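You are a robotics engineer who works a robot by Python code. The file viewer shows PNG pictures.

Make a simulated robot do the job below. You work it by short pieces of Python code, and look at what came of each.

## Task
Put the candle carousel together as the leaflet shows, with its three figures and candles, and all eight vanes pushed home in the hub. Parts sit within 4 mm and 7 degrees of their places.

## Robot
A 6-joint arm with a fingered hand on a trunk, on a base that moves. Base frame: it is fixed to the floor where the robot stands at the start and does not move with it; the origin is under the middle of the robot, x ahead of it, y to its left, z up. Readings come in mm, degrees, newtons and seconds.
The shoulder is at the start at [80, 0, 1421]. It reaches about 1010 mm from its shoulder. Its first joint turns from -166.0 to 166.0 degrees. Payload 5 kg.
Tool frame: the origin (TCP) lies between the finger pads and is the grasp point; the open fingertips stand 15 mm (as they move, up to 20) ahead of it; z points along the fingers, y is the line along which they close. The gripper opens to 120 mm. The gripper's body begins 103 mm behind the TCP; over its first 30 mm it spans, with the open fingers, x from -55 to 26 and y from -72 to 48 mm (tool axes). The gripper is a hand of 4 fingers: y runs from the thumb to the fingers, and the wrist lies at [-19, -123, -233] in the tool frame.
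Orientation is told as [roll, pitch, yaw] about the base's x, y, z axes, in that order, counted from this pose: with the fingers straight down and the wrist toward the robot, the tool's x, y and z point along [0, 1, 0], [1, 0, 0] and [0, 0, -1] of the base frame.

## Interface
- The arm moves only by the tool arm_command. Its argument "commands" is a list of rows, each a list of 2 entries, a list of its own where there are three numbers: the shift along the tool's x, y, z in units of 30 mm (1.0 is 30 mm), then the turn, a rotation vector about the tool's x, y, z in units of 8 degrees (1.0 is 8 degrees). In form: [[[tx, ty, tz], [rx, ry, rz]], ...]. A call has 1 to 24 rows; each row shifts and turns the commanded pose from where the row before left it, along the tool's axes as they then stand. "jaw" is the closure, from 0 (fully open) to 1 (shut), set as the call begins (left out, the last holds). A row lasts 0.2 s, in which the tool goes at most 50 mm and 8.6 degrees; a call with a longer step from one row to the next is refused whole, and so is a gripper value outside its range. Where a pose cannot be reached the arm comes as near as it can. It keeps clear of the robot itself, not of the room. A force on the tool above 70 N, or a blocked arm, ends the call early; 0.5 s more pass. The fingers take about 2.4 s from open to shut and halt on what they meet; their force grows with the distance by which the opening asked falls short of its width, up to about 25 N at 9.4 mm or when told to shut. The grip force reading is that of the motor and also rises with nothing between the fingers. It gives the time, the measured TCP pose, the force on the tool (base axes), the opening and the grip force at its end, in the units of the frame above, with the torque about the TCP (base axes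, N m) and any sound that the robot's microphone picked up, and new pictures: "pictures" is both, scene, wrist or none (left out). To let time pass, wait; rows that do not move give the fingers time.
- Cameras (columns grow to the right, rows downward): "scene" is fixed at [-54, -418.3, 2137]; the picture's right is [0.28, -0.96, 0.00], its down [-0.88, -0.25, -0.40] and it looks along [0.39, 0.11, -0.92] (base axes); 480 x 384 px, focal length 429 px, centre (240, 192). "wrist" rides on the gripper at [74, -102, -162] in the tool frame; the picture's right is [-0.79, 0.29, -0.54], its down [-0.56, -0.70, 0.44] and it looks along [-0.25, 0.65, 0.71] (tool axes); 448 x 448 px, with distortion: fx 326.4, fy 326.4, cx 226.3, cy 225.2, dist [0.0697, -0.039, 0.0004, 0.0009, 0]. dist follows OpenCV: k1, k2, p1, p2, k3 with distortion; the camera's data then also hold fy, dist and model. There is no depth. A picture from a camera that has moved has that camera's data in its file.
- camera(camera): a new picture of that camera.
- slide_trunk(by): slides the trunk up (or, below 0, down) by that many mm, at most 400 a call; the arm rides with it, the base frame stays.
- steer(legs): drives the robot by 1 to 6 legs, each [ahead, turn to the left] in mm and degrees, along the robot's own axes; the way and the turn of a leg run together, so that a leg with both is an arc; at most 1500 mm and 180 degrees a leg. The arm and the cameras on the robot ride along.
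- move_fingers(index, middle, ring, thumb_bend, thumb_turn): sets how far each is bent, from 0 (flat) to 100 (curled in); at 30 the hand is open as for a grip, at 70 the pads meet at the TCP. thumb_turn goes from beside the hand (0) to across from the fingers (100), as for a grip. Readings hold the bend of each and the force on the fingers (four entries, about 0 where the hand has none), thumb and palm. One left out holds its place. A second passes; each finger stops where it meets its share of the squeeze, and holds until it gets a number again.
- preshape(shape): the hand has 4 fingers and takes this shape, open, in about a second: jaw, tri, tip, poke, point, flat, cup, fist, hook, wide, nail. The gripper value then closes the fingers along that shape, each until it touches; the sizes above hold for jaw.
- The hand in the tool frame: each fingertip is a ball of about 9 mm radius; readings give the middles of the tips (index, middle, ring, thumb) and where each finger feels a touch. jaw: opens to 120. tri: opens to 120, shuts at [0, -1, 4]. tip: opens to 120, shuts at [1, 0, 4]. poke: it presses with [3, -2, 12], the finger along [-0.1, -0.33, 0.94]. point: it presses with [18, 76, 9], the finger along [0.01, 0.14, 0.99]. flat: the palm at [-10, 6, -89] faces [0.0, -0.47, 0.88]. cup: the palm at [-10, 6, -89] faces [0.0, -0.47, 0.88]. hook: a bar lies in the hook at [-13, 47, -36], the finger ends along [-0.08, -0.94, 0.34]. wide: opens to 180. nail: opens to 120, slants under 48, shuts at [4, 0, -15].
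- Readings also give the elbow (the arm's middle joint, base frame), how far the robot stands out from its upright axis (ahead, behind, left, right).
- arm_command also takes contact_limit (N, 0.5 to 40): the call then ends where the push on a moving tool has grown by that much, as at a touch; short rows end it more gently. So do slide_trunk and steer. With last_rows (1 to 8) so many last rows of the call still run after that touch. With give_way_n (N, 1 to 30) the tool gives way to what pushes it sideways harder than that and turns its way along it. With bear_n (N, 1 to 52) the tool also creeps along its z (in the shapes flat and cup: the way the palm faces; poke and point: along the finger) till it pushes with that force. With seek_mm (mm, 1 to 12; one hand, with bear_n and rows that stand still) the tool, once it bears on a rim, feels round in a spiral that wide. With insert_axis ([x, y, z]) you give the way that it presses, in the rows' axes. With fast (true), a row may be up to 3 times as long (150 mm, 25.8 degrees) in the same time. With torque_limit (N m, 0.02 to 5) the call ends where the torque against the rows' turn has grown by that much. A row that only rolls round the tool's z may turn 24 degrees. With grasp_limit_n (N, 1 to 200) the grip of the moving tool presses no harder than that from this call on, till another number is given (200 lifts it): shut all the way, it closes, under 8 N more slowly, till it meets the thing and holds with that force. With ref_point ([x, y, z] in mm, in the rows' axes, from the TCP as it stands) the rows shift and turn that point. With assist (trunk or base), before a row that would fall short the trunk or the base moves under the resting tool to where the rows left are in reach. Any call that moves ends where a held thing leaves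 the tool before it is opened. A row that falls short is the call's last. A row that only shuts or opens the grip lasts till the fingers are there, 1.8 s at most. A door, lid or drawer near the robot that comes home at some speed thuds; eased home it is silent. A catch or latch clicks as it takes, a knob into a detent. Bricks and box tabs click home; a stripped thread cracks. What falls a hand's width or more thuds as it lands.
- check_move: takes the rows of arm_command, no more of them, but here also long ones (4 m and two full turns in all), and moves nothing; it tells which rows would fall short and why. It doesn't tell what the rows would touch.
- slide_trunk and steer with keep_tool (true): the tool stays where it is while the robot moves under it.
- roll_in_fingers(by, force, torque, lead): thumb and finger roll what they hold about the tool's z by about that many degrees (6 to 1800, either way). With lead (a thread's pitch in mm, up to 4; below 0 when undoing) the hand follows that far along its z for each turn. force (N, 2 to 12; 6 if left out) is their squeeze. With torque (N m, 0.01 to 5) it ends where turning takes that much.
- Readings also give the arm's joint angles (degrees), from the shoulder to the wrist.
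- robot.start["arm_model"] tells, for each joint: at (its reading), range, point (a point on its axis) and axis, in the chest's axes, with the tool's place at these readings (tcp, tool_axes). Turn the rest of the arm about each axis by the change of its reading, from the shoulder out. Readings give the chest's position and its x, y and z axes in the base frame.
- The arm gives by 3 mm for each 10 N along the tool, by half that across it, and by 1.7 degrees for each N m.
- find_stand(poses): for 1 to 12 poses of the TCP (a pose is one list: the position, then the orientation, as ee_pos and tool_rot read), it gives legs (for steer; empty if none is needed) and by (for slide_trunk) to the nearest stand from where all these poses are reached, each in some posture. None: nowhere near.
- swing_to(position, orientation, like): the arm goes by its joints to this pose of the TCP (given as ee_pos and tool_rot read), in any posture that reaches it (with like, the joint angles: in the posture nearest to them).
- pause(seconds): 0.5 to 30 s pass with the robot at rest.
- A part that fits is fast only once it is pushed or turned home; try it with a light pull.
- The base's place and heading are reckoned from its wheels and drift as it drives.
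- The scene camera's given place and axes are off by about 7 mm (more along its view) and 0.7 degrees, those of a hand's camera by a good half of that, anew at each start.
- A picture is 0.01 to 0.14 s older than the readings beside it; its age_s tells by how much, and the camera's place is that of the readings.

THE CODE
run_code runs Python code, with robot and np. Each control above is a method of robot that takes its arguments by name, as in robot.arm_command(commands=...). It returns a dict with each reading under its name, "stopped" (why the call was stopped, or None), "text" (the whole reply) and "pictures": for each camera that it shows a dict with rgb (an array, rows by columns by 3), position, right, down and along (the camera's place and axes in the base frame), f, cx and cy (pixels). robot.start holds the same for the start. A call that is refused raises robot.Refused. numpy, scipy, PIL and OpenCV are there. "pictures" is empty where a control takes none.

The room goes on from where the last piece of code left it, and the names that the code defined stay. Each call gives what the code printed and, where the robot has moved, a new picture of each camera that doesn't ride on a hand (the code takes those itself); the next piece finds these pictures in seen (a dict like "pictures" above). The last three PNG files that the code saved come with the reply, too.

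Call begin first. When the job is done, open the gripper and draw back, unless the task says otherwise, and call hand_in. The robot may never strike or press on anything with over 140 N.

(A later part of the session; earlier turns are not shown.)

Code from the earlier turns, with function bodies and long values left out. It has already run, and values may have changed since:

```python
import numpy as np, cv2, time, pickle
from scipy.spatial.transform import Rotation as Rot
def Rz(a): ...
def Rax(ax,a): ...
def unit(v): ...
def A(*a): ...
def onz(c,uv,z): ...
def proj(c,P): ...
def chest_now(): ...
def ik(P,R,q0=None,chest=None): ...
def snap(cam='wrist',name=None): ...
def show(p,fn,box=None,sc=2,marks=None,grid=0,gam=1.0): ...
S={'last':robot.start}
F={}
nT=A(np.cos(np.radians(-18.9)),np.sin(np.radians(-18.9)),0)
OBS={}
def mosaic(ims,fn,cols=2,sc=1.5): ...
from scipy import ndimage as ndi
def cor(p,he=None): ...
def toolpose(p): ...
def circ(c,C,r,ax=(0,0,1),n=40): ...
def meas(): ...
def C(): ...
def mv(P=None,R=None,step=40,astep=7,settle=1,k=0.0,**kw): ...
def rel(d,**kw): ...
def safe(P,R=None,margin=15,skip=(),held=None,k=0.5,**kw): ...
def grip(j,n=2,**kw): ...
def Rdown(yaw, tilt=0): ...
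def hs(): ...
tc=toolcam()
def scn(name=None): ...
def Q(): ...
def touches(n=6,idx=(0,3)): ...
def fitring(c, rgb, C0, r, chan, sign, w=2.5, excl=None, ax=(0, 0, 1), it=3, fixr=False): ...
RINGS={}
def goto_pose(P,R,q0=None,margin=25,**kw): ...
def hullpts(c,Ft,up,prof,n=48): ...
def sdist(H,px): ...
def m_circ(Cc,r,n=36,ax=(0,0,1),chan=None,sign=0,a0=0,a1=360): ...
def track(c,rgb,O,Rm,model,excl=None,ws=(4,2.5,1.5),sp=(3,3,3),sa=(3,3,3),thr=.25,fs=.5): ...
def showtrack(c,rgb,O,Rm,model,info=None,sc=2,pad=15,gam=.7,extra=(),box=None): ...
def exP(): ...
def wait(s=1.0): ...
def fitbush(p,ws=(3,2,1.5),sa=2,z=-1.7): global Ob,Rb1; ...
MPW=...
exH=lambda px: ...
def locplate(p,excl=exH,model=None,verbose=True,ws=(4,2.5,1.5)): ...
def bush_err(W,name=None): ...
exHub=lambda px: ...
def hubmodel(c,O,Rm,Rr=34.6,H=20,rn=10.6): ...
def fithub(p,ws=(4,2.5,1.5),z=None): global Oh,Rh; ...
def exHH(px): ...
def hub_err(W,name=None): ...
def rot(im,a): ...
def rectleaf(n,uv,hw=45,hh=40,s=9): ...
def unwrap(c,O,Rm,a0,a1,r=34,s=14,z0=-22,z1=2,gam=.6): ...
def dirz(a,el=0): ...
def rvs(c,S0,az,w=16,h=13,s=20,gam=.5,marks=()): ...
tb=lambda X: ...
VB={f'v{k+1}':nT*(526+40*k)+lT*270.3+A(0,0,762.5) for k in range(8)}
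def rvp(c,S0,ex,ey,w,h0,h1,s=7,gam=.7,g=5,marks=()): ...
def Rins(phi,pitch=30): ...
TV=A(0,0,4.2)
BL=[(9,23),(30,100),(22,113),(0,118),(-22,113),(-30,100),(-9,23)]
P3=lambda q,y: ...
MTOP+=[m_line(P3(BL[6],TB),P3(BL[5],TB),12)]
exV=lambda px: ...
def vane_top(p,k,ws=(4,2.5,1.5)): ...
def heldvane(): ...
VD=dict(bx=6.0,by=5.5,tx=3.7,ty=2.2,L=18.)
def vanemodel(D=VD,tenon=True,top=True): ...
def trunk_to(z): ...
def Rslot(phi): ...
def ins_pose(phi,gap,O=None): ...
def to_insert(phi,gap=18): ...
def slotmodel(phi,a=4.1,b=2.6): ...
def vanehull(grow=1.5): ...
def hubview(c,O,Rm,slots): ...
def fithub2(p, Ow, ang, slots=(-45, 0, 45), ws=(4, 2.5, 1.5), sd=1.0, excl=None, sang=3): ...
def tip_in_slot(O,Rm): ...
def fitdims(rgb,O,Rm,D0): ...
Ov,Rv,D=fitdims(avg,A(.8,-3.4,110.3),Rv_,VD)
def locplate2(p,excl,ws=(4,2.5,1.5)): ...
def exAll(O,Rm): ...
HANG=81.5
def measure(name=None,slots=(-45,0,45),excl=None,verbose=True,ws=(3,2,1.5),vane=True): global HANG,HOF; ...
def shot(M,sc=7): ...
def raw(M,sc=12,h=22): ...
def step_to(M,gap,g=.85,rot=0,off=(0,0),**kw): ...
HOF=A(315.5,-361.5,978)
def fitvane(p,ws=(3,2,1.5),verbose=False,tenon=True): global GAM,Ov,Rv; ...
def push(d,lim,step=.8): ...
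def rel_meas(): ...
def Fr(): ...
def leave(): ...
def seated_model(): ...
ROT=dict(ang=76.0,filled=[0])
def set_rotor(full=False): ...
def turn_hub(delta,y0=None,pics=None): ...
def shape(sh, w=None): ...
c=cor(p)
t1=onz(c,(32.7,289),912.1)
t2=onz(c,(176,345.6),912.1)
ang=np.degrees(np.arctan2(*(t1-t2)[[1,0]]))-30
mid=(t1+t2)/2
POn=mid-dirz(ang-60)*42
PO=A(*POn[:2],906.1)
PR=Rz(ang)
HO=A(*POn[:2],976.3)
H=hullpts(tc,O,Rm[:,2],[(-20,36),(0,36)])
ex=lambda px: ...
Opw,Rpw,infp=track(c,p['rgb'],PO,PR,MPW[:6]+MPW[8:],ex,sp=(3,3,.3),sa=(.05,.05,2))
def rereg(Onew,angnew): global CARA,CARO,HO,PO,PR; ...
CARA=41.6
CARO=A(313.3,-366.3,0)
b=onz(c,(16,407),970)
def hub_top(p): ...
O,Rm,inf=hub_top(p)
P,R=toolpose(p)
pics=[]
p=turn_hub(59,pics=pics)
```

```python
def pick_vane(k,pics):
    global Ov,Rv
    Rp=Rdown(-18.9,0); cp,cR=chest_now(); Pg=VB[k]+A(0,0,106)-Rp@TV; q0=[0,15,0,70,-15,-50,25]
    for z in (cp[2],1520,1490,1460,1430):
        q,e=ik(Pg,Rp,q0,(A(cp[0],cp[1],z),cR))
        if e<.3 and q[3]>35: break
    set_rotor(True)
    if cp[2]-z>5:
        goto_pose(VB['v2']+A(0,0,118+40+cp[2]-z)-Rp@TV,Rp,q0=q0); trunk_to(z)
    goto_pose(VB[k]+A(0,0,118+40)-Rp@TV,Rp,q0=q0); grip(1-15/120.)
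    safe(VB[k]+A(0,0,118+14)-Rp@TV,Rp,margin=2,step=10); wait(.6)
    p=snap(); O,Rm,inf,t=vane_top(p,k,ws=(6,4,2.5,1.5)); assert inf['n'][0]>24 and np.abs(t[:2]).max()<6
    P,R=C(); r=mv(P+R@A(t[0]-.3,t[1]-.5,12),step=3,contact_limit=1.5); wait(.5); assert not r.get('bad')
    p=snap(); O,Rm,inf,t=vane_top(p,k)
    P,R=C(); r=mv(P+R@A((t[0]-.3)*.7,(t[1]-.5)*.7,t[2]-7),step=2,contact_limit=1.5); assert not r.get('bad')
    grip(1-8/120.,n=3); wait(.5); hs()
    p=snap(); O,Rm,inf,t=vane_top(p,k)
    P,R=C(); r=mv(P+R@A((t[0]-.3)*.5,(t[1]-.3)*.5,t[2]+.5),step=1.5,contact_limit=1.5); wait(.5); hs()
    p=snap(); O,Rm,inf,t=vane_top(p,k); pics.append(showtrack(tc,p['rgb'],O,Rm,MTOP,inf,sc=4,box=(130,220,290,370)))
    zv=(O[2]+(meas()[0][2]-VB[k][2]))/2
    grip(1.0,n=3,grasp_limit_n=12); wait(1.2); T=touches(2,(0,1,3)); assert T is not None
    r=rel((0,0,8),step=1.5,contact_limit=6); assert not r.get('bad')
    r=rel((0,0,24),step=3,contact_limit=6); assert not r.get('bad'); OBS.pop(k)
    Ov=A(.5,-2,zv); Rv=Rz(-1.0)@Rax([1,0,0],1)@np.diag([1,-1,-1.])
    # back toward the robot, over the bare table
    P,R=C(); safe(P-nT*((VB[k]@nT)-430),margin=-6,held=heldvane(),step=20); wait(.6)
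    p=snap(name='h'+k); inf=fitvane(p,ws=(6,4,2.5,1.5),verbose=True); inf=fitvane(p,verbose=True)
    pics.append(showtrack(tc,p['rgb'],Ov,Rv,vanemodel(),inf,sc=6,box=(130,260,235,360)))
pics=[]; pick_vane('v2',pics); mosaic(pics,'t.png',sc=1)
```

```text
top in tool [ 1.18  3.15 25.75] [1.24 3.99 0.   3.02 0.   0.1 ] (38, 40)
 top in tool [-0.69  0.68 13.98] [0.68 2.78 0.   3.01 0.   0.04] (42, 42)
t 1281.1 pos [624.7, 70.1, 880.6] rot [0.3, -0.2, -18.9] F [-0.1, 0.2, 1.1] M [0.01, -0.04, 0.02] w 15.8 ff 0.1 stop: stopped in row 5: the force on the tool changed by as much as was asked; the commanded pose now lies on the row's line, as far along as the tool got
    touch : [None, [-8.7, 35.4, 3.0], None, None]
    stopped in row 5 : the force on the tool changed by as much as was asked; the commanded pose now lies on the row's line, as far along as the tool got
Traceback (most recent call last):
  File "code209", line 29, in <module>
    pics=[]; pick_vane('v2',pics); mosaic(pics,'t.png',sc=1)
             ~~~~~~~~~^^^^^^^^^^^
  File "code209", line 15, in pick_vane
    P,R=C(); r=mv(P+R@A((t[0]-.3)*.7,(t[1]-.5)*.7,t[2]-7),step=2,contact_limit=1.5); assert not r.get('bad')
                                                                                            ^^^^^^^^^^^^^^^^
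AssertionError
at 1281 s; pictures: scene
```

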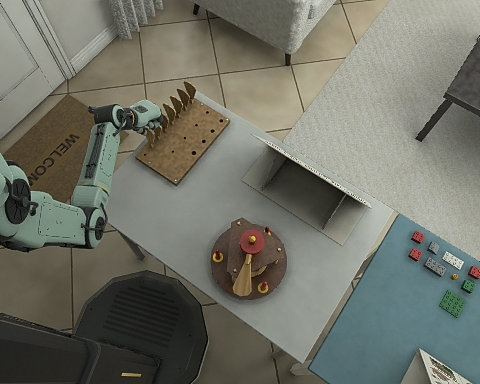

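```python
def pick_stage2(k,pics):
    global Ov,Rv
    Rp=Rdown(-18.9,0)
    grip(1-8/120.,n=3); wait(.5); hs()
    P,R=C(); dy=(VB[k]-P)@nT-1.8; print(' shift',dy); r=mv(P+nT*dy,step=1,contact_limit=2); wait(.5)
    p=snap(); O,Rm,inf,t=vane_top(p,k)
    P,R=C(); r=mv(P+R@A((t[0]-.3)*.6,0,t[2]+.3),step=1.5,contact_limit=1.5); wait(.5); hs()
    p=snap(); O,Rm,inf,t=vane_top(p,k); pics.append(showtrack(tc,p['rgb'],O,Rm,MTOP,inf,sc=4,box=(130,220,290,370)))
    zv=(O[2]+(meas()[0][2]-VB[k][2]))/2; print(' zv',zv); assert zv<113.5
    grip(1.0,n=3,grasp_limit_n=12); wait(1.2); T=touches(2,(0,1,3)); assert T is not None
    r=rel((0,0,8),step=1.5,contact_limit=6); assert not r.get('bad')
    r=rel((0,0,24),step=3,contact_limit=6); assert not r.get('bad'); OBS.pop(k)
    Ov=A(.5,-2,zv); Rv=Rz(-1.0)@Rax([1,0,0],1)@np.diag([1,-1,-1.])
    P,R=C(); safe(P-nT*((VB[k]@nT)-430),margin=-6,held=heldvane(),step=20); wait(.6)
    p=snap(name='h'+k); inf=fitvane(p,ws=(6,4,2.5,1.5),verbose=True); inf=fitvane(p,verbose=True)
    pics.append(showtrack(tc,p['rgb'],Ov,Rv,vanemodel(),inf,sc=6,box=(130,260,235,360)))
pics=[]; pick_stage2('v2',pics); mosaic(pics,'t.png',sc=1)
```

```text
w 5.6 ff 0.1 tips [11.8, 13.0, 5.0] [-10.8, 12.9, 4.6] [0.0, -14.0, 4.4] fF [0.1, 0.5, 0.0, 0.1, 0.0, 0.1] F [-0.8, 0.2, 0.5] M [-0.03, -0.02, -0.02] [('mean force', [0.0, -0.08, 0.7]), ('touch', [None, [-7.4, 32.7, 2.5], None, None])]
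 shift -3.9002953740161797
 top in tool [-0.24  3.37  9.97] [-0.03 -1.81  0.    0.   -0.    0.92] (38, 39)
w 5.6 ff 0.1 tips [11.8, 13.0, 5.0] [-10.8, 12.9, 4.6] [0.0, -14.0, 4.4] fF [0.0, 0.0, 0.1, 0.0, 0.1, 0.0] F [0.8, 0.4, -0.5] M [0.0, -0.01, -0.03] [('mean force', [-0.16, 0.16, -0.19])]
 top in tool [ 0.77  2.99 -1.99] [-0.8  -1.59  0.    0.01 -0.    0.44] (37, 39)
 zv 108.0822359098701
touch [[11.0, 1.0, 4.8], [-12.3, 2.2, 3.2], [0.4, -0.7, 3.0]] tips [[11.5, 8.1, 5.6], [-11.7, 9.1, 4.4], [0.7, -8.8, 3.0]] w 0.0 fF [6.6, 5.3, 0.1, 0.0, 11.6, 0.0] Fm [ 0.29  0.12 -0.11]
  vane [ -1.49  -3.12 108.02] [1.19 2.09] tip [ -1.85  -3.76 125.67] (120, 120)
  vane [ -1.5   -3.11 108.02] [1.21 2.09] tip [ -1.87  -3.75 125.67] (118, 120)
at 1298 s; pictures: scene, t.png
```

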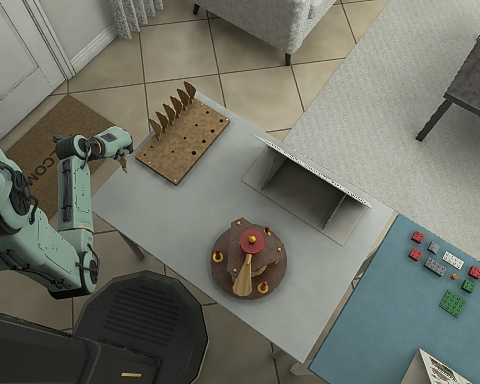

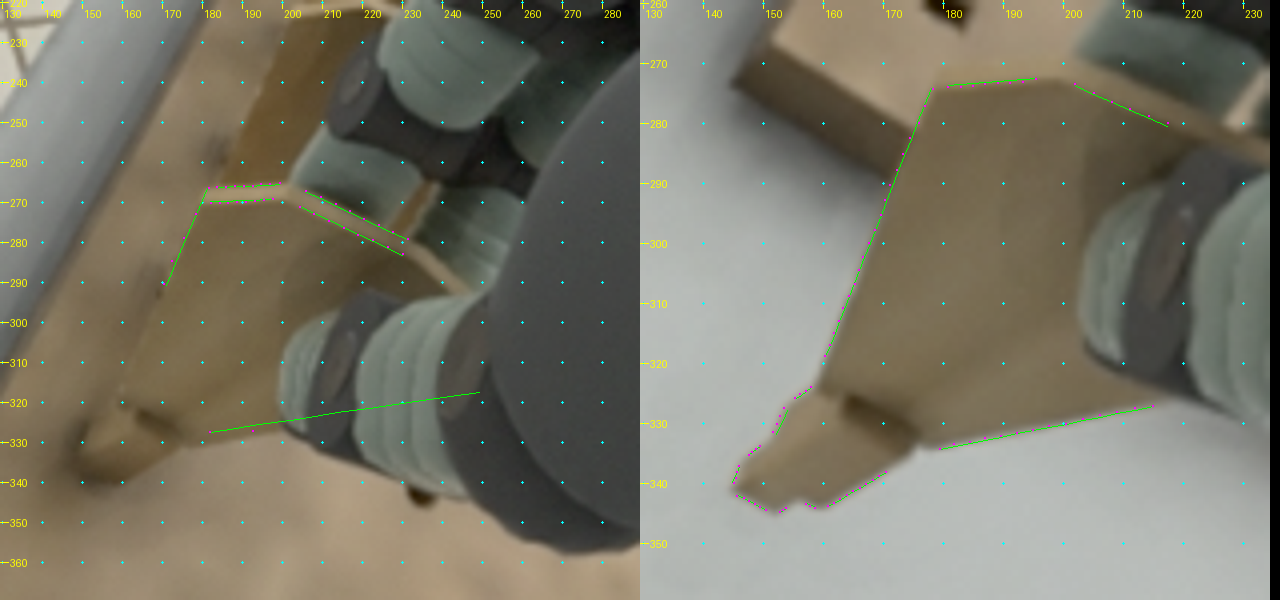

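```python
def seated_excl(O,Rm,rels,grow=2.5):
    Hs=[]
    for a in rels:
        Rs=Rm@Rslot(a)@Rax([1,0,0],2); S0=O+Rm@(dirz(a)*34+A(0,0,-10))
        if ((S0-O)@unit(tc['position']-O))<-25 and False: continue
        for pts in ([(sx*6,sy*6,z) for sx in(-1,1) for sy in(-1,1) for z in(0,28)],[(x*1.05,y,z) for x,z in BL for y in(-3,3)]):
            Hs.append(cv2.convexHull(proj(tc,np.array(pts,float)@Rs.T+S0).astype(np.float32)).reshape(-1,2).astype(float))
    return lambda px:np.any([sdist(H,px)<grow for H in Hs],0) if Hs else np.zeros(len(px),bool)
def rels_filled(work): return [((45*(k-work))+180)%360-180 for k in ROT['filled']]
def fithub2(p,Ow,ang,slots=(-45,0,45),ws=(4,2.5,1.5),sd=1.0,excl=None,sang=3):
    P,R=toolpose(p); O=R.T@(Ow-P); Rm=R.T@Rz(ang); vh=vanehull(); ex=(lambda px:vh(px)|excl(px)) if excl else vh
    M=hubview(tc,O,Rm,slots); O,Rm,inf=track(tc,p['rgb'],O,Rm,M,ex,ws=ws,sp=(sd,3,sd),sa=(1.5,1.5,sang),fs=.5,thr=.2); inf['M']=M
    return O,Rm,inf
def measure(name=None,verbose=True,ws=(3,2,1.5),vane=True,tenon=True,sang=3,p=None):
    global HANG,HOF
    p=p or snap(name=name); rels=rels_filled(ROT['work']); slots=[s for s in(-45,0,45) if s not in rels]
    infv=fitvane(p,tenon=tenon) if vane else None
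    P,R=toolpose(p); O=R.T@(HOF-P); Rm=R.T@Rz(HANG)
    near=seated_excl(O,Rm,[a for a in rels if abs(a)<=90]); alls=seated_excl(O,Rm,rels,4)
    O,Rm,inf=fithub2(p,HOF,HANG,slots,ws=ws,sd=2,excl=near,sang=sang)
    HOF=P+R@O; Rw=R@Rm; HANG=np.degrees(np.arctan2(Rw[1,0],Rw[0,0]))
    tip0,rv,Rs=tip_in_slot(O,Rm)
    ex=exAll(O,Rm); P2,R2,infp,(Opp,Rpp)=locplate2(p,lambda px:ex(px)|alls(px))
    cam=P2+R2@tc['position']; v=R2@(O-tc['position']); w=HO-cam; r=dirz(HANG)
    a=A(v[2]/.35,v@r/.9); b=A(w[2]/.35,w@r/.9); k=a@b/(a@a)
    S0=tc['position']+k*(O+Rm@A(34,0,-10)-tc['position']); tip=Rs.T@(Ov+Rv@A(0,0,-VD['L'])-S0)
    M=dict(p=p,tip=tip,rv=rv,Rs=Rs,S0=S0,O=O,Rm=Rm,inf=inf,infv=infv,k=k,hub=cam+k*v,infp=infp,pl=(Opp,Rpp),dP=P2-P)
    if verbose: print(' tip',tip,'rot',rv,'ang %.1f k %.4f'%(HANG,k),'hub',M['hub']-HO,'tilt',np.degrees(Rw[:2,2]).round(1),'n',inf['n'],infp['n'],infv['n'] if vane else '','Ov',Ov[:2],'dP',(P2-P).round(1))
    return M
def first_look(p,guess):
    # hub rim first, then the turn by the darkness of the free slots
    global HANG,HOF
    rels=rels_filled(ROT['work']); slots=[s for s in(-45,0,45) if s not in rels]
    P,R=toolpose(p); HOF=HO+A(1.5,4,1.7); O=R.T@(HOF-P); Rm=R.T@Rz(guess)
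    O,Rm,inf=fithub2(p,HOF,guess,[],ws=(7,5,3,1.5),sd=2,excl=seated_excl(O,Rm,[a for a in rels if abs(a)<=90],5),sang=.01); HOF=P+R@O
    img=cv2.GaussianBlur(p['rgb'].astype(np.float32).sum(2),(0,0),1.2); ds=np.arange(-15,15.1,.5); sc=[]
    for d in ds:
        u=np.atleast_2d(proj(tc,np.array([O+Rm@(dirz(s+d)*34+A(0,0,-9.5)) for s in slots]))); sc.append(ndi.map_coordinates(img,[u[:,1],u[:,0]],order=1).mean())
    HANG=guess+ds[int(np.argmin(sc))]; print(' slot at',HANG,'dark',round(min(sc)),round(np.median(sc)))
def approach(work,pics):
    ROT['work']=work; phi=(ROT['ang']+45*work)%360; print('phi',phi)
    if S['last']['chest position'][2]<1550: trunk_to(1560)
    set_rotor(); to_insert(phi,gap=22)
    p=snap(); fitvane(p,ws=(4,2.5,1.5)); first_look(p,phi); M=measure(p=p); M=measure(); pics.append(shot(M)); return M
pics=[]; M=approach(-2,pics); pics.append(show(M['p'],None,sc=1.3)); mosaic(pics,'t.png',sc=1)
```

```text
phi 88.5
(17.5, 'table', 'held', 0.1) (11.7, 'hub', 'held', 1.0)
 slot at 95.5 dark 46 126
 tip [-3.34  2.45 19.94] rot [-3.79 -5.82  3.08] ang 94.7 k 1.0147 hub [-1.82 -0.47  0.13] tilt [-3.   0.2] n (157, 168) (59, 63) (94, 106) Ov [-0.15 -2.58] dP [-0.4 -1.7 -0.8]
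 tip [-3.35  2.36 20.02] rot [-3.75 -5.76  3.1 ] ang 94.7 k 1.0155 hub [-1.86 -0.53  0.16] tilt [-3.   0.2] n (154, 168) (61, 63) (95, 106) Ov [-0.19 -2.53] dP [-0.5 -1.7 -0.8]
at 1309 s; pictures: scene, t.png
```

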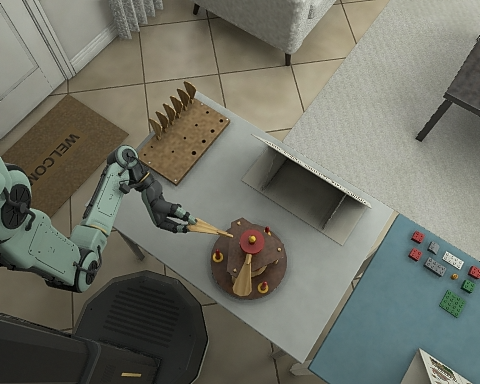

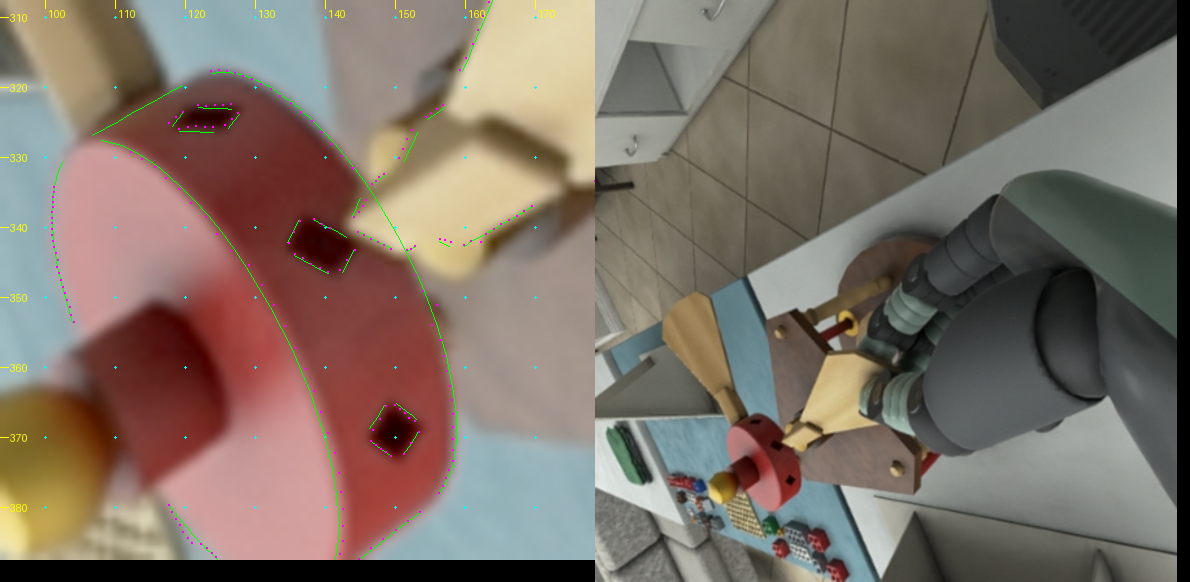

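```python
def step_to(M,gap,g=.85,rot=0,off=(0,0),**kw):
    P,R=C(); d=M['Rs']@A((off[0]-M['tip'][0])*g,(off[1]-M['tip'][1])*g,gap-M['tip'][2]); tipt=Ov+Rv@A(0,0,-VD['L'])
    dR=Rot.from_rotvec(M['Rs']@np.radians(-M['rv']*rot)).as_matrix(); Rn=R@dR; Pn=P+R@(tipt+d)-Rn@tipt
    if rot:
        qh,e=ik(Pn+Rn@A(0,0,gap+22),Rn); q1,e1=ik(Pn,Rn); assert max(e,e1)<.3 and qh[1]>-15.3,(qh,q1)
    return mv(Pn,Rn,**{**dict(step=2.5,astep=1,settle=2),**kw})
def line_up(M,pics,sang=3):
    r=step_to(M,min(M['tip'][2],19),g=1,rot=.9,contact_limit=2); assert not r.get('bad'); wait(.5)
    M=measure(ws=(4,2.5,1.5)); M=measure(); print(Q())
    for gap,rot in ((11,.6),(6.5,0),(3.5,0)):
        r=step_to(M,gap,rot=rot,contact_limit=1.5); assert not r.get('bad'); M=measure(sang=sang)
    for i in range(8):
        if np.abs(M['tip'][:2]).max()<.5: break
        r=step_to(M,3.3,g=.7,contact_limit=1.5); assert not r.get('bad'); M=measure(sang=sang)
    pics.append(shot(M)); return M
def enter(M,pics,sang=3):
    r=step_to(M,-6,g=.5,step=1,contact_limit=1.5); wait(.5); print(' enter: stopped' if r['stopped'] else ' enter ok','Fr %.2f'%Fr())
    M=measure(tenon=False,sang=sang); pics.append(raw(M)); return M,r
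pics=[]; M=line_up(M,pics)
if np.abs(M['tip'][:2]).max()<.6: M,r=enter(M,pics)
mosaic(pics,'t.png',sc=1)
```

```text
tip [-0.74 -0.43 18.19] rot [-1.24 -1.26  0.34] ang 95.3 k 1.0164 hub [-0.99 -0.19  0.04] tilt [-2.9 -0. ] n (155, 175) (53, 64) (83, 117) Ov [ 0.23 -2.72] dP [-0.5 -3.2 -0.5]
 tip [-0.71 -0.37 18.45] rot [-1.22 -1.3   0.34] ang 95.3 k 1.0178 hub [-0.95 -0.31  0.1 ] tilt [-2.9 -0.1] n (155, 173) (54, 64) (83, 118) Ov [ 0.22 -2.72] dP [-0.4 -3.  -0.3]
[  -6.9  -12.6    0.    95.4  -52.5 -104.5 -103.1]
 tip [ 0.93  0.31 11.04] rot [-0.23  0.2  -0.08] ang 94.7 k 1.0156 hub [-1.32 -0.34  0.1 ] tilt [-2.7  0.2] n (150, 165) (47, 57) (97, 117) Ov [ 0.06 -2.68] dP [-0.6 -3.5 -0.6]
 tip [-0.52 -0.    6.49] rot [-0.26  0.17  0.05] ang 94.6 k 1.0154 hub [-1.43 -0.34  0.1 ] tilt [-2.8  0.2] n (148, 168) (46, 57) (99, 118) Ov [ 0.03 -2.66] dP [-0.9 -2.8 -1.3]
 tip [-0.32 -0.19  1.41] rot [-0.15 -0.3   0.21] ang 95.0 k 1.0170 hub [-1.38 -0.26  0.06] tilt [-2.9 -0.2] n (139, 153) (45, 56) (96, 116) Ov [ 0.   -2.66] dP [-0.3 -3.5  0.2]
 enter ok Fr -0.31
 tip [-0.69 -1.55 -5.51] rot [-1.32 -0.98  0.63] ang 95.9 k 1.0151 hub [-1.33 -0.27  0.06] tilt [-3.4 -0.2] n (138, 157) (43, 55) (59, 66) Ov [-0.03 -1.29] dP [-0.4 -3.9 -0.3]
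at 1317 s; pictures: scene, t.png
```

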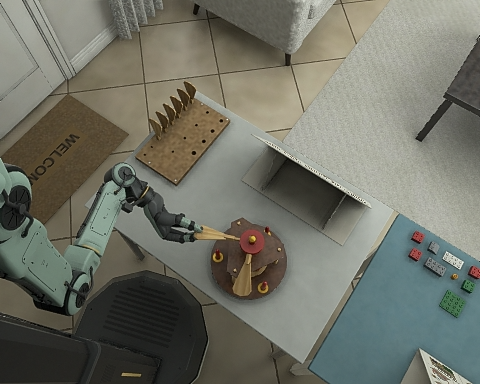

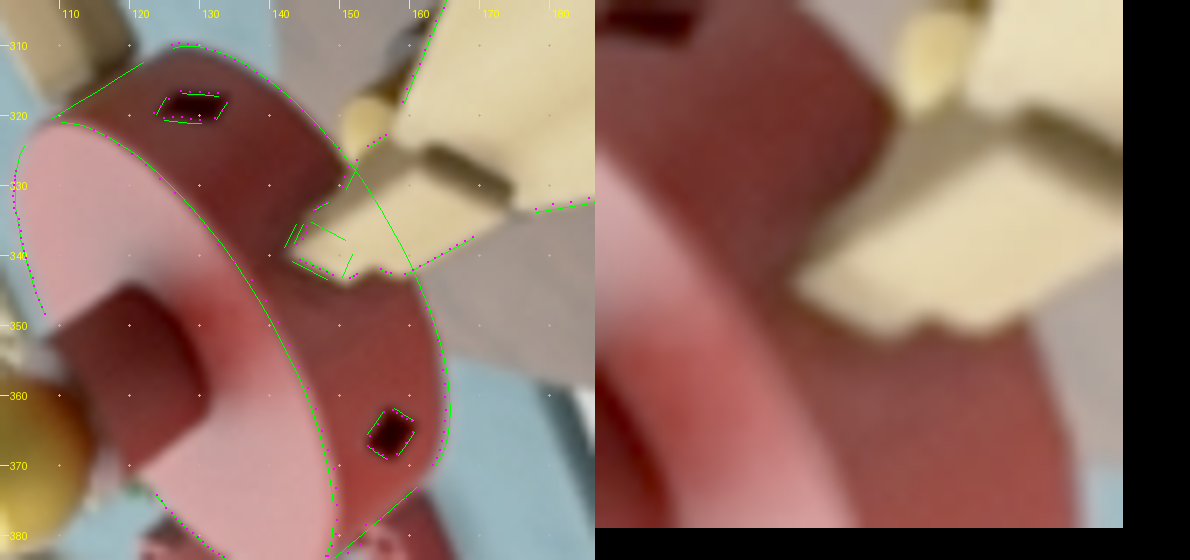

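```python
def shoulder(sang=3):
    M=measure(vane=False,verbose=False,sang=sang); fitvane(M['p'],tenon=False)
    S0=tc['position']+1.0155*(M['O']+M['Rm']@A(34,0,-10)-tc['position']); sh=M['Rs'].T@(Ov-S0); M['sh']=sh
    print('   shoulder',sh,'k %.4f ang %.1f'%(M['k'],HANG),'TCP r %.1f'%((meas()[0]-HO)@dirz(HANG))); return M
def home(M,pics,sang=3):
    d=VD['L']+M['tip'][2]
    for x in (d/2,d/2):
        r=push(x,2.5,step=1); M=shoulder(sang)
        if r['stopped']: return M,False
    for i in range(8):
        r=push(1.3 if Fr()<.7 else .7,2.8,step=.4)
        if Fr()>1.6 or r['stopped']: break
    M=shoulder(sang); pics.append(raw(M)); return M,M['sh'][2]<.8
def let_go(pics):
    r=mv(C()[0]+dirz(HANG)*1.0,step=.5,settle=2); wait(.5)
    grip(1-8/120.,n=2); wait(.5); grip(1-24/120.,n=2); wait(.8); hs()
    ROT['filled'].append(ROT['work']); ROT['ang']=HANG-45*ROT['work']
    r=mv(C()[0]+dirz(HANG)*26,step=4,contact_limit=2); assert not r.get('bad'); wait(.5)
    p=snap(); pics.append(show(p,None,box=(20,230,260,430),sc=2.7)); set_rotor(); leave(); set_rotor(True); return p
pics=[]; M,ok=home(M,pics); print(ok)
if ok: p=let_go(pics)
mosaic(pics,'t.png',sc=1)
```

```text
push 6.077233716351863  Frad 0.17 Ftan 0.17 Fz -0.47 []
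   shoulder [-1.24 -1.61  6.84] k 1.0172 ang 95.5 TCP r 152.6
  push 6.077233716351863  Frad 0.00 Ftan 0.25 Fz 0.22 []
   shoulder [-1.12 -1.68  0.27] k 1.0176 ang 94.8 TCP r 145.4
  push 1.3  Frad -0.33 Ftan -0.17 Fz -0.01 []
  push 1.3  Frad 0.11 Ftan -0.07 Fz -0.36 []
  push 1.3  Frad 0.25 Ftan -0.12 Fz -0.16 []
  push 1.3  Frad 0.39 Ftan -0.06 Fz -0.21 []
  push 1.3  Frad 0.54 Ftan -0.02 Fz -0.17 []
  push 1.3  Frad 0.56 Ftan -0.30 Fz 0.24 []
  push 1.3  Frad 1.00 Ftan 0.21 Fz 0.17 []
  push 0.7  Frad 0.72 Ftan 0.05 Fz 0.11 []
   shoulder [-1.2  -1.85 -2.52] k 1.0069 ang 95.4 TCP r 137.3
True
w 21.5 ff 0.1 tips [10.4, 20.8, 5.6] [-11.0, 20.9, 4.9] [-1.6, -20.9, 3.3] fF [0.0, 0.0, 0.1, 0.0, 0.0, 0.0] F [-0.2, -0.7, -0.5] M [0.01, 0.0, -0.05] [('mean force', [-0.08, -0.05, -0.09])]
at 1347 s; pictures: scene, t.png
```

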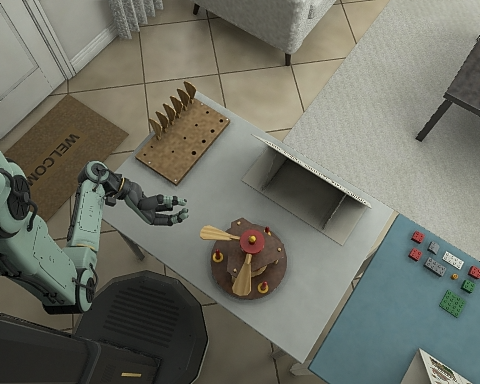

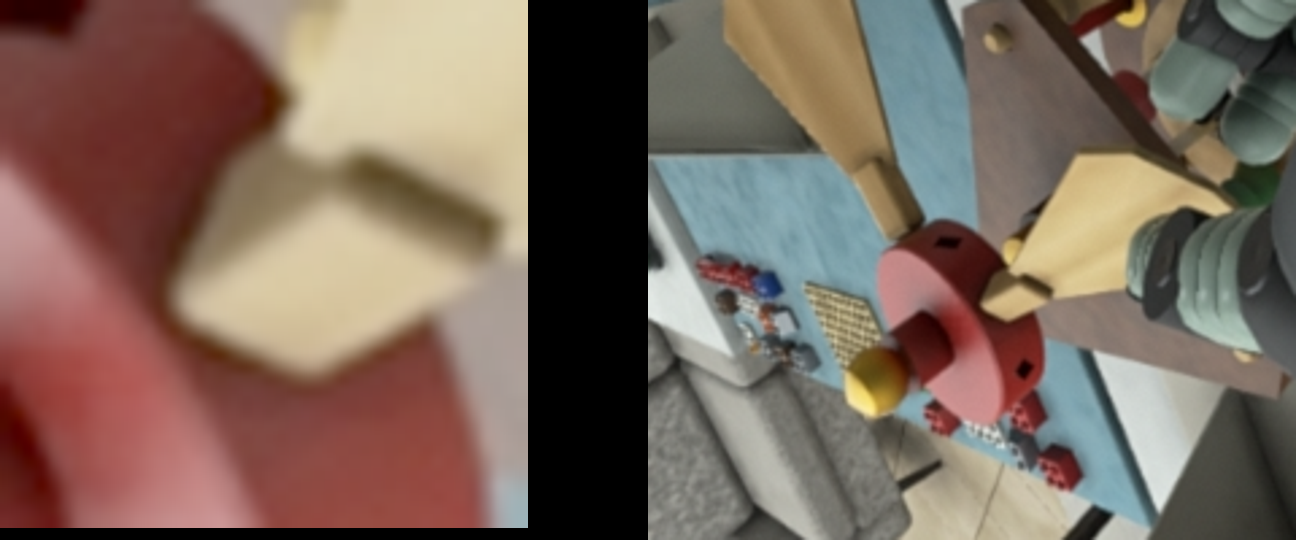

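```python
def rotor_scene(span=25,pics=None):
    s_=scn(); a=s_['rgb'].astype(np.float32); wood=cv2.GaussianBlur(np.clip((a[...,1]-a[...,2]-12)/25,0,1)*np.clip((a[...,0]-110)/30,0,1),(0,0),.7)
    g=np.array([(x*w,0,h) for h,w in((45,12),(60,16),(75,20),(90,24),(102,24)) for x in(-1,-.5,0,.5,1)]); ds=np.arange(-span,span+.1,.5); sc=[]
    def pts(d): return np.vstack([g@(Rslot(ROT['ang']+d+45*k)@Rax([1,0,0],3)).T+HO+A(0,0,-10)+dirz(ROT['ang']+d+45*k)*34.5 for k in ROT['filled']])
    for d in ds:
        u=proj(s_,pts(d)); sc.append(ndi.map_coordinates(wood,[u[:,1],u[:,0]],order=1).mean())
    sc=np.array(sc); w=np.clip(sc-.9*sc.max(),0,None); d=float(w@ds/w.sum()); print(' rotor off by %.1f score %.2f'%(d,sc.max()))
    if pics is not None: pics.append(show(s_,None,box=(190,185,315,310),sc=5,marks=list(proj(s_,pts(d))[2::5])))
    if sc.max()>.5: ROT['ang']+=d
    return d
def pick_vane(k,pics):
    Rp=Rdown(-18.9,0); cp,cR=chest_now(); Pg=VB[k]+A(0,0,106)-Rp@TV; q0=[0,15,0,70,-15,-50,25]
    for z in (cp[2],1520,1490,1460,1430):
        q,e=ik(Pg,Rp,q0,(A(cp[0],cp[1],z),cR))
        if e<.3 and q[3]>35: break
    set_rotor(True)
    if cp[2]-z>5:
        goto_pose(VB['v2']+A(0,0,118+40+cp[2]-z)-Rp@TV,Rp,q0=q0); trunk_to(z)
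    goto_pose(VB[k]+A(0,0,118+40)-Rp@TV,Rp,q0=q0); grip(1-15/120.)
    rotor_scene(pics=pics)
    safe(VB[k]+A(0,0,118+14)-Rp@TV,Rp,margin=2,step=10); wait(.6)
    p=snap(); O,Rm,inf,t=vane_top(p,k,ws=(6,4,2.5,1.5)); assert inf['n'][0]>24 and np.abs(t[:2]).max()<6
    grip(1-12/120.,n=2); wait(.5)
    P,R=C(); r=mv(P+R@A(t[0]-.3,t[1]-1.5,8),step=3,contact_limit=1.5); wait(.5); assert not r.get('bad')
    p=snap(); O,Rm,inf,t=vane_top(p,k)
    P,R=C(); r=mv(P+R@A((t[0]-.3)*.7,(t[1]-1.5)*.7,t[2]-9.5),step=1.5,contact_limit=1.5); hs()
    pick_stage2(k,pics)
def bring(work,target=86,pics=None):
    d=((target-(ROT['ang']+45*work))+180)%360-180; print('turn',d)
    return turn_hub(d,pics=pics)
pics=[]; rotor_scene(pics=pics); bring(-4,pics=pics); pick_vane('v3',pics); mosaic(pics,'t.png',cols=3,sc=.8); print(ROT)
```

```text
rotor off by -3.1 score 0.72
turn 83.73183598948515
 knob in tool [-4.52 -1.77 28.4 ] (34, 36) [-9.64 -1.22]
touch [[8.0, 9.9, 5.3], [-4.6, 7.0, 4.2], [1.0, -11.0, 4.6]] tips [[11.5, 16.2, 4.9], [-11.1, 11.5, 4.1], [0.3, -19.1, 4.2]] w 12.3 fF [4.7, 1.4, 0.0, 0.0, 5.7, 0.0] Fm [0.06 0.18 0.17]
 after turn [0.31, -0.31, 1.2] [5.3, 2.3, 0.0, 0.0, 5.9, 0.1]
 rotor off by -1.1 score 0.71
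 top in tool [ 0.89  3.39 25.55] [-0.87  1.79  0.    2.59 -0.   -0.02] (40, 43)
 top in tool [-0.56  0.09 18.41] [-0.3   2.26  0.    2.67 -0.    0.07] (39, 43)
w 12.7 ff 0.0 tips [12.6, 14.6, 4.8] [-11.1, 14.3, 3.8] [0.0, -15.3, 3.8] fF [0.0, 0.0, 0.0, 0.0, 0.1, 0.1] F [0.1, -0.4, -0.2] M [0.0, 0.04, -0.03] []
w 9.1 ff 0.2 tips [11.1, 12.5, 4.9] [-11.1, 13.7, 5.0] [0.3, -14.1, 3.8] fF [0.0, 0.1, 0.1, 0.0, 0.1, 0.0] F [0.8, 0.7, 0.3] M [0.0, 0.03, -0.04] [('mean force', [-0.49, 0.36, 0.33])]
 shift -2.1643802652106956
 top in tool [1.12 2.31 7.79] [-0.44  1.69  0.    2.19  0.   -0.05] (41, 41)
w 9.1 ff 0.1 tips [11.1, 12.5, 4.9] [-11.1, 13.7, 5.0] [0.3, -14.1, 3.8] fF [0.0, 0.1, 0.0, 0.0, 0.1, 0.0] F [-0.3, 0.1, 0.7] M [-0.02, -0.01, 0.02] [('mean force', [0.13, -0.02, -0.13])]
 top in tool [0.16 2.89 0.78] [-0.3  -0.98  0.    0.01  0.    0.05] (36, 38)
 zv 111.10872570000292
touch [[10.7, 1.2, 4.6], [-11.1, 1.6, 4.4], [-0.1, -2.0, 2.8]] tips [[11.2, 7.9, 5.0], [-11.5, 7.8, 3.7], [0.0, -10.5, 2.4]] w 1.0 fF [4.8, 4.8, 0.1, 0.0, 9.5, 0.0] Fm [ 0.3   0.01 -0.18]
  vane [  0.7   -6.41 110.94] [-0.39  3.36] tip [  0.82  -7.45 128.57] (118, 120)
  vane [  0.69  -6.42 110.94] [-0.4   3.36] tip [  0.82  -7.45 128.57] (118, 120)
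{'ang': np.float64(264.9189321187003), 'filled': [0, -2], 'work': -2}
at 1405 s; pictures: scene, t.png
```

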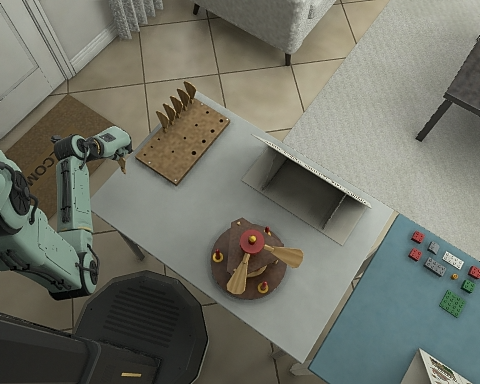

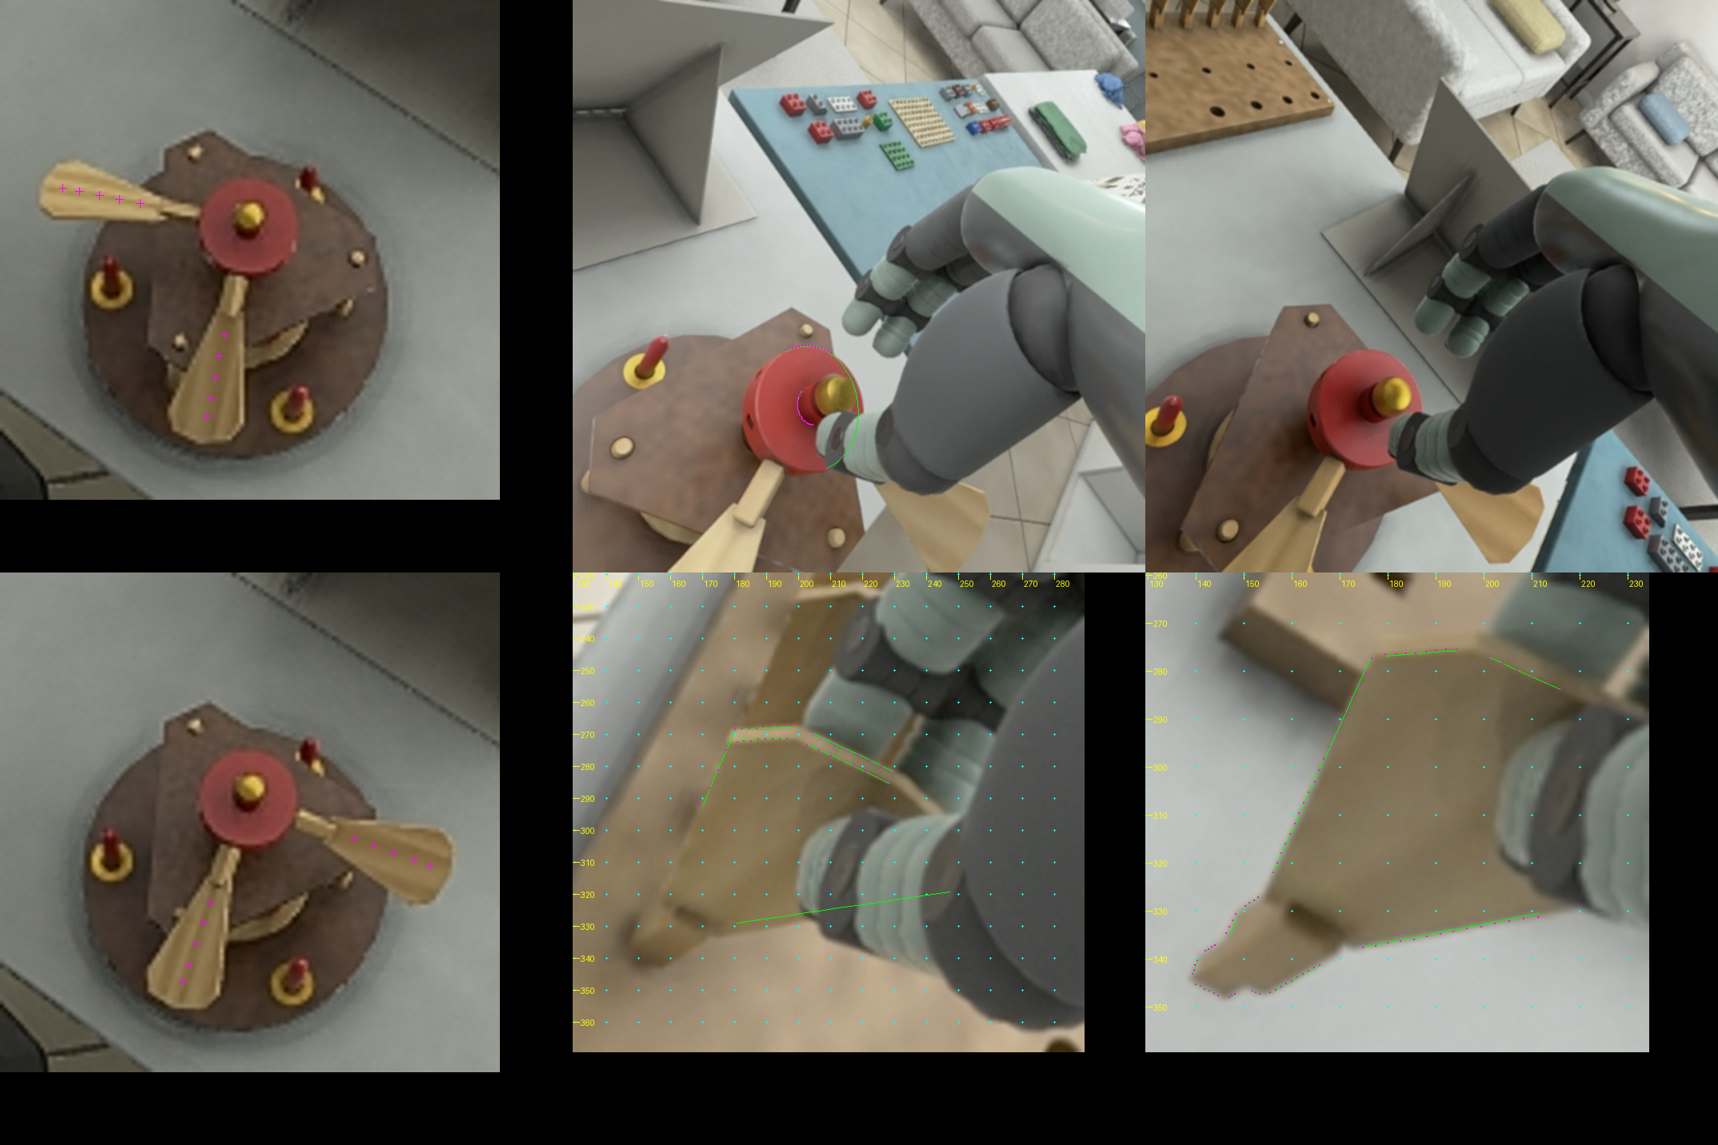

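```python
def hub_top(p):
    P,R=toolpose(p); O=R.T@(HO+A(0,0,1.5)-P); Rm=R.T@np.eye(3)
    v=Rm.T@(tc['position']-O); a=np.degrees(np.arctan2(v[1],v[0]))
    M=[m_circ(A(0,0,-.7),34.4,50,a0=a+80,a1=a+280,chan=(1,-1,0),sign=-1),m_circ(A(0,0,0),10.6,20,a0=a-70,a1=a+70,chan=(1,0,0),sign=1)]
    O,Rm,inf=track(tc,p['rgb'],O,Rm,M,exH,ws=(6,4,2),sp=(3,3,.05),sa=(.02,.02,.01),fs=1.5); inf['M']=M; return O-Rm@A(0,0,1.5),Rm,inf
pics=[]; M=approach(-4,pics); M=line_up(M,pics)
if np.abs(M['tip'][:2]).max()<.6: M,r=enter(M,pics)
mosaic(pics,'t.png',cols=3,sc=1)
```

```text
phi 84.9189321187003
(15.8, 'table', 'held', 0.1) (11.7, 'hub', 'held', 1.0)
 slot at 87.9189321187003 dark 44 126
 tip [-3.47  0.27 19.03] rot [-1.18 -1.71  1.55] ang 87.3 k 1.0164 hub [-1.5  -0.46  0.22] tilt [-1.8 -0.7] n (160, 173) (62, 64) (89, 118) Ov [-0.51 -6.54] dP [ 0.7 -1.8  0.3]
 tip [-3.71  0.22 18.94] rot [-1.12 -1.65  1.6 ] ang 87.4 k 1.0168 hub [-1.5  -0.46  0.22] tilt [-1.9 -0.7] n (160, 173) (62, 64) (93, 117) Ov [-0.65 -6.53] dP [ 0.7 -1.8  0.3]
 tip [-1.22  0.75 18.15] rot [ 0.36 -0.07  0.56] ang 87.2 k 1.0136 hub [-1.59 -0.34  0.17] tilt [-2.  -0.9] n (161, 176) (60, 64) (92, 116) Ov [-1.05 -7.79] dP [-1.  -3.   1.8]
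 tip [-1.19  0.73 18.18] rot [ 0.4  -0.09  0.58] ang 87.2 k 1.0140 hub [-1.58 -0.31  0.16] tilt [-2. -1.] n (164, 172) (60, 64) (93, 117) Ov [-1.03 -7.8 ] dP [-1.  -2.9  1.8]
[  -4.    -5.6    0.    90.4  -49.8 -109.8 -102.9]
 tip [-0.45  1.34 12.12] rot [-0.28 -0.57  0.08] ang 87.9 k 1.0125 hub [-1.41 -0.28  0.13] tilt [-1.9 -0.5] n (167, 170) (53, 57) (96, 117) Ov [-0.82 -7.87] dP [-1.2 -1.8 -1.3]
 tip [ 0.43 -1.34  6.41] rot [ 0.32 -0.11  0.19] ang 87.2 k 1.0157 hub [-1.46 -0.5   0.23] tilt [-2. -1.] n (145, 160) (53, 57) (103, 116) Ov [-0.88 -7.84] dP [ 0.1 -2.6 -0.2]
 tip [-0.05  0.34  3.17] rot [ 0.38 -0.59  0.37] ang 87.6 k 1.0161 hub [-1.39 -0.37  0.17] tilt [-2.1 -1.2] n (134, 154) (54, 56) (99, 114) Ov [-0.86 -7.86] dP [ 0.7 -2.2  0.6]
 enter ok Fr -0.31
 tip [-0.2  -0.96 -5.31] rot [-0.   -1.45  0.21] ang 88.5 k 1.0186 hub [-1.37 -0.62  0.25] tilt [-2.  -1.2] n (140, 159) (52, 54) (60, 64) Ov [-0.88 -8.02] dP [-0.1 -1.3 -0.1]
at 1424 s; pictures: scene, t.png
```

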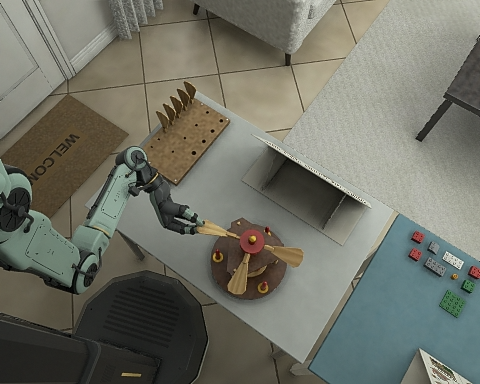

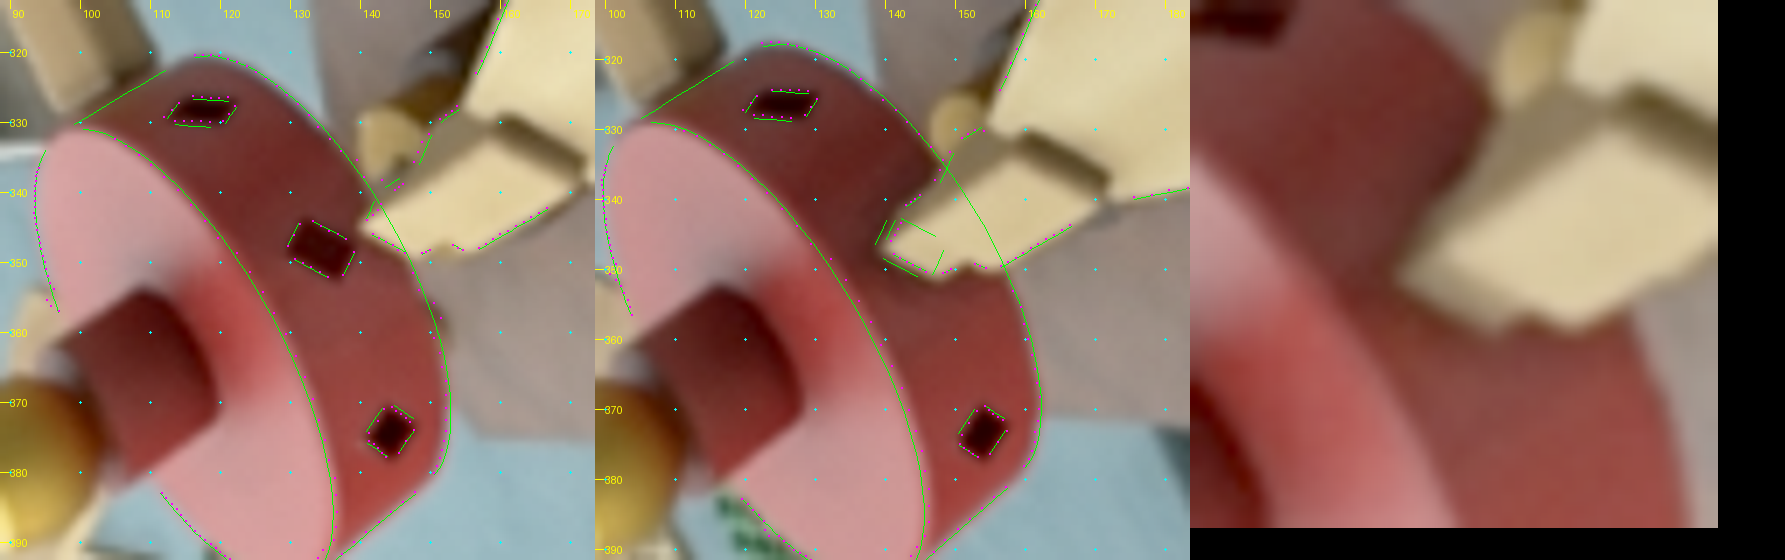

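```python
pics=[]; M,ok=home(M,pics); print(ok); assert ok
p=let_go(pics); rotor_scene(pics=pics); bring(-6); pick_vane('v4',pics); mosaic(pics,'t.png',cols=3,sc=.8); print(ROT)
```

```text
push 6.17525509507205  Frad 0.26 Ftan -0.03 Fz 0.11 []
   shoulder [-0.6  -0.92  5.63] k 1.0159 ang 88.1 TCP r 153.3
  push 6.17525509507205  Frad 0.17 Ftan 0.07 Fz -0.05 []
   shoulder [-0.85 -0.88  1.77] k 1.0138 ang 87.9 TCP r 148.0
  push 1.3  Frad 0.15 Ftan -0.41 Fz -0.54 []
  push 1.3  Frad 0.50 Ftan -0.02 Fz 0.09 []
  push 1.3  Frad 0.27 Ftan -0.01 Fz -0.16 []
  push 1.3  Frad 0.25 Ftan -0.27 Fz -0.32 []
  push 1.3  Frad 1.29 Ftan 0.18 Fz -0.36 []
  push 0.7  Frad 1.47 Ftan -0.12 Fz 0.03 []
  push 0.7  Frad 1.57 Ftan -0.27 Fz 0.16 []
  push 0.7  Frad 2.11 Ftan 0.15 Fz -0.20 []
   shoulder [-0.89 -1.35 -1.4 ] k 1.0085 ang 87.9 TCP r 140.6
True
w 23.9 ff 0.0 tips [11.7, 20.0, 4.9] [-11.0, 20.6, 5.1] [0.0, -22.1, 2.6] fF [0.0, 0.0, 0.0, 0.0, 0.0, 0.0] F [-0.3, 0.4, 0.5] M [-0.01, 0.03, 0.0] [('mean force', [0.04, -0.08, 0.37])]
 rotor off by -2.3 score 0.79
turn 90.39999140459173
 knob in tool [-0.57  0.31 27.89] (31, 33) [-0.09  0.07]
touch [[7.0, 7.4, 5.0], [-7.9, 8.8, 4.1], [0.2, -11.1, 3.8]] tips [[10.9, 13.0, 5.7], [-10.8, 15.5, 5.0], [0.4, -19.8, 2.5]] w 15.3 fF [1.5, 2.0, 0.1, 0.1, 3.3, 0.0] Fm [0.1  0.16 0.01]
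 after turn [-0.15, 0.05, -0.03] [1.5, 2.1, 0.0, 0.1, 3.2, 0.1]
 rotor off by -3.7 score 0.86
 top in tool [-0.12  2.31 26.33] [-1.2   2.    0.    2.22 -0.    0.07] (40, 43)
 top in tool [ 0.04  2.62 17.76] [-0.37 -1.63  0.    0.   -0.    2.01] (34, 35)
w 10.8 ff 0.0 tips [10.9, 15.4, 5.2] [-11.5, 15.6, 4.2] [-0.1, -16.1, 4.0] fF [0.1, 0.0, 0.1, 0.1, 0.0, 0.0] F [-0.3, 0.4, 0.7] M [-0.04, 0.01, 0.01] []
w 7.9 ff 0.0 tips [10.6, 13.1, 5.5] [-11.2, 13.4, 4.7] [-0.4, -14.1, 3.1] fF [0.0, 0.1, 0.0, 0.0, 0.0, 0.0] F [0.0, 0.3, -0.2] M [0.0, -0.01, -0.01] [('mean force', [-0.28, -0.38, 0.12])]
 shift -3.3439800935020396
 top in tool [-0.65  2.69  9.82] [-0.25  0.42  0.    0.02  0.01  0.05] (34, 41)
w 7.9 ff 0.0 tips [10.6, 13.1, 5.5] [-11.2, 13.4, 4.7] [-0.4, -14.1, 3.1] fF [0.0, 0.0, 0.0, 0.0, 0.0, 0.1] F [0.2, 0.1, -0.2] M [0.04, 0.0, 0.0] [('mean force', [-0.23, -0.21, -0.21])]
 top in tool [ 0.8  -0.6  -1.03] [-0.04  3.99 -0.   -0.01 -0.01  0.12] (37, 40)
 zv 109.5776125497832
touch [[10.4, 2.1, 3.9], [-10.4, 1.0, 5.2], [-0.0, -2.6, 2.4]] tips [[10.6, 8.6, 4.3], [-10.9, 7.9, 4.5], [-0.2, -9.9, 2.2]] w 0.9 fF [4.6, 5.3, 0.0, 0.0, 9.9, 0.0] Fm [ 0.21 -0.36 -0.03]
  vane [ -0.51  -4.74 109.43] [0.62 3.38] tip [ -0.7   -5.79 127.06] (100, 120)
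  vane [ -0.51  -4.74 109.43] [0.63 3.39] tip [ -0.7   -5.78 127.06] (101, 120)
{'ang': np.float64(352.3232022962921), 'filled': [0, -2, -4], 'work': -4}
at 1514 s; pictures: scene, t.png
```

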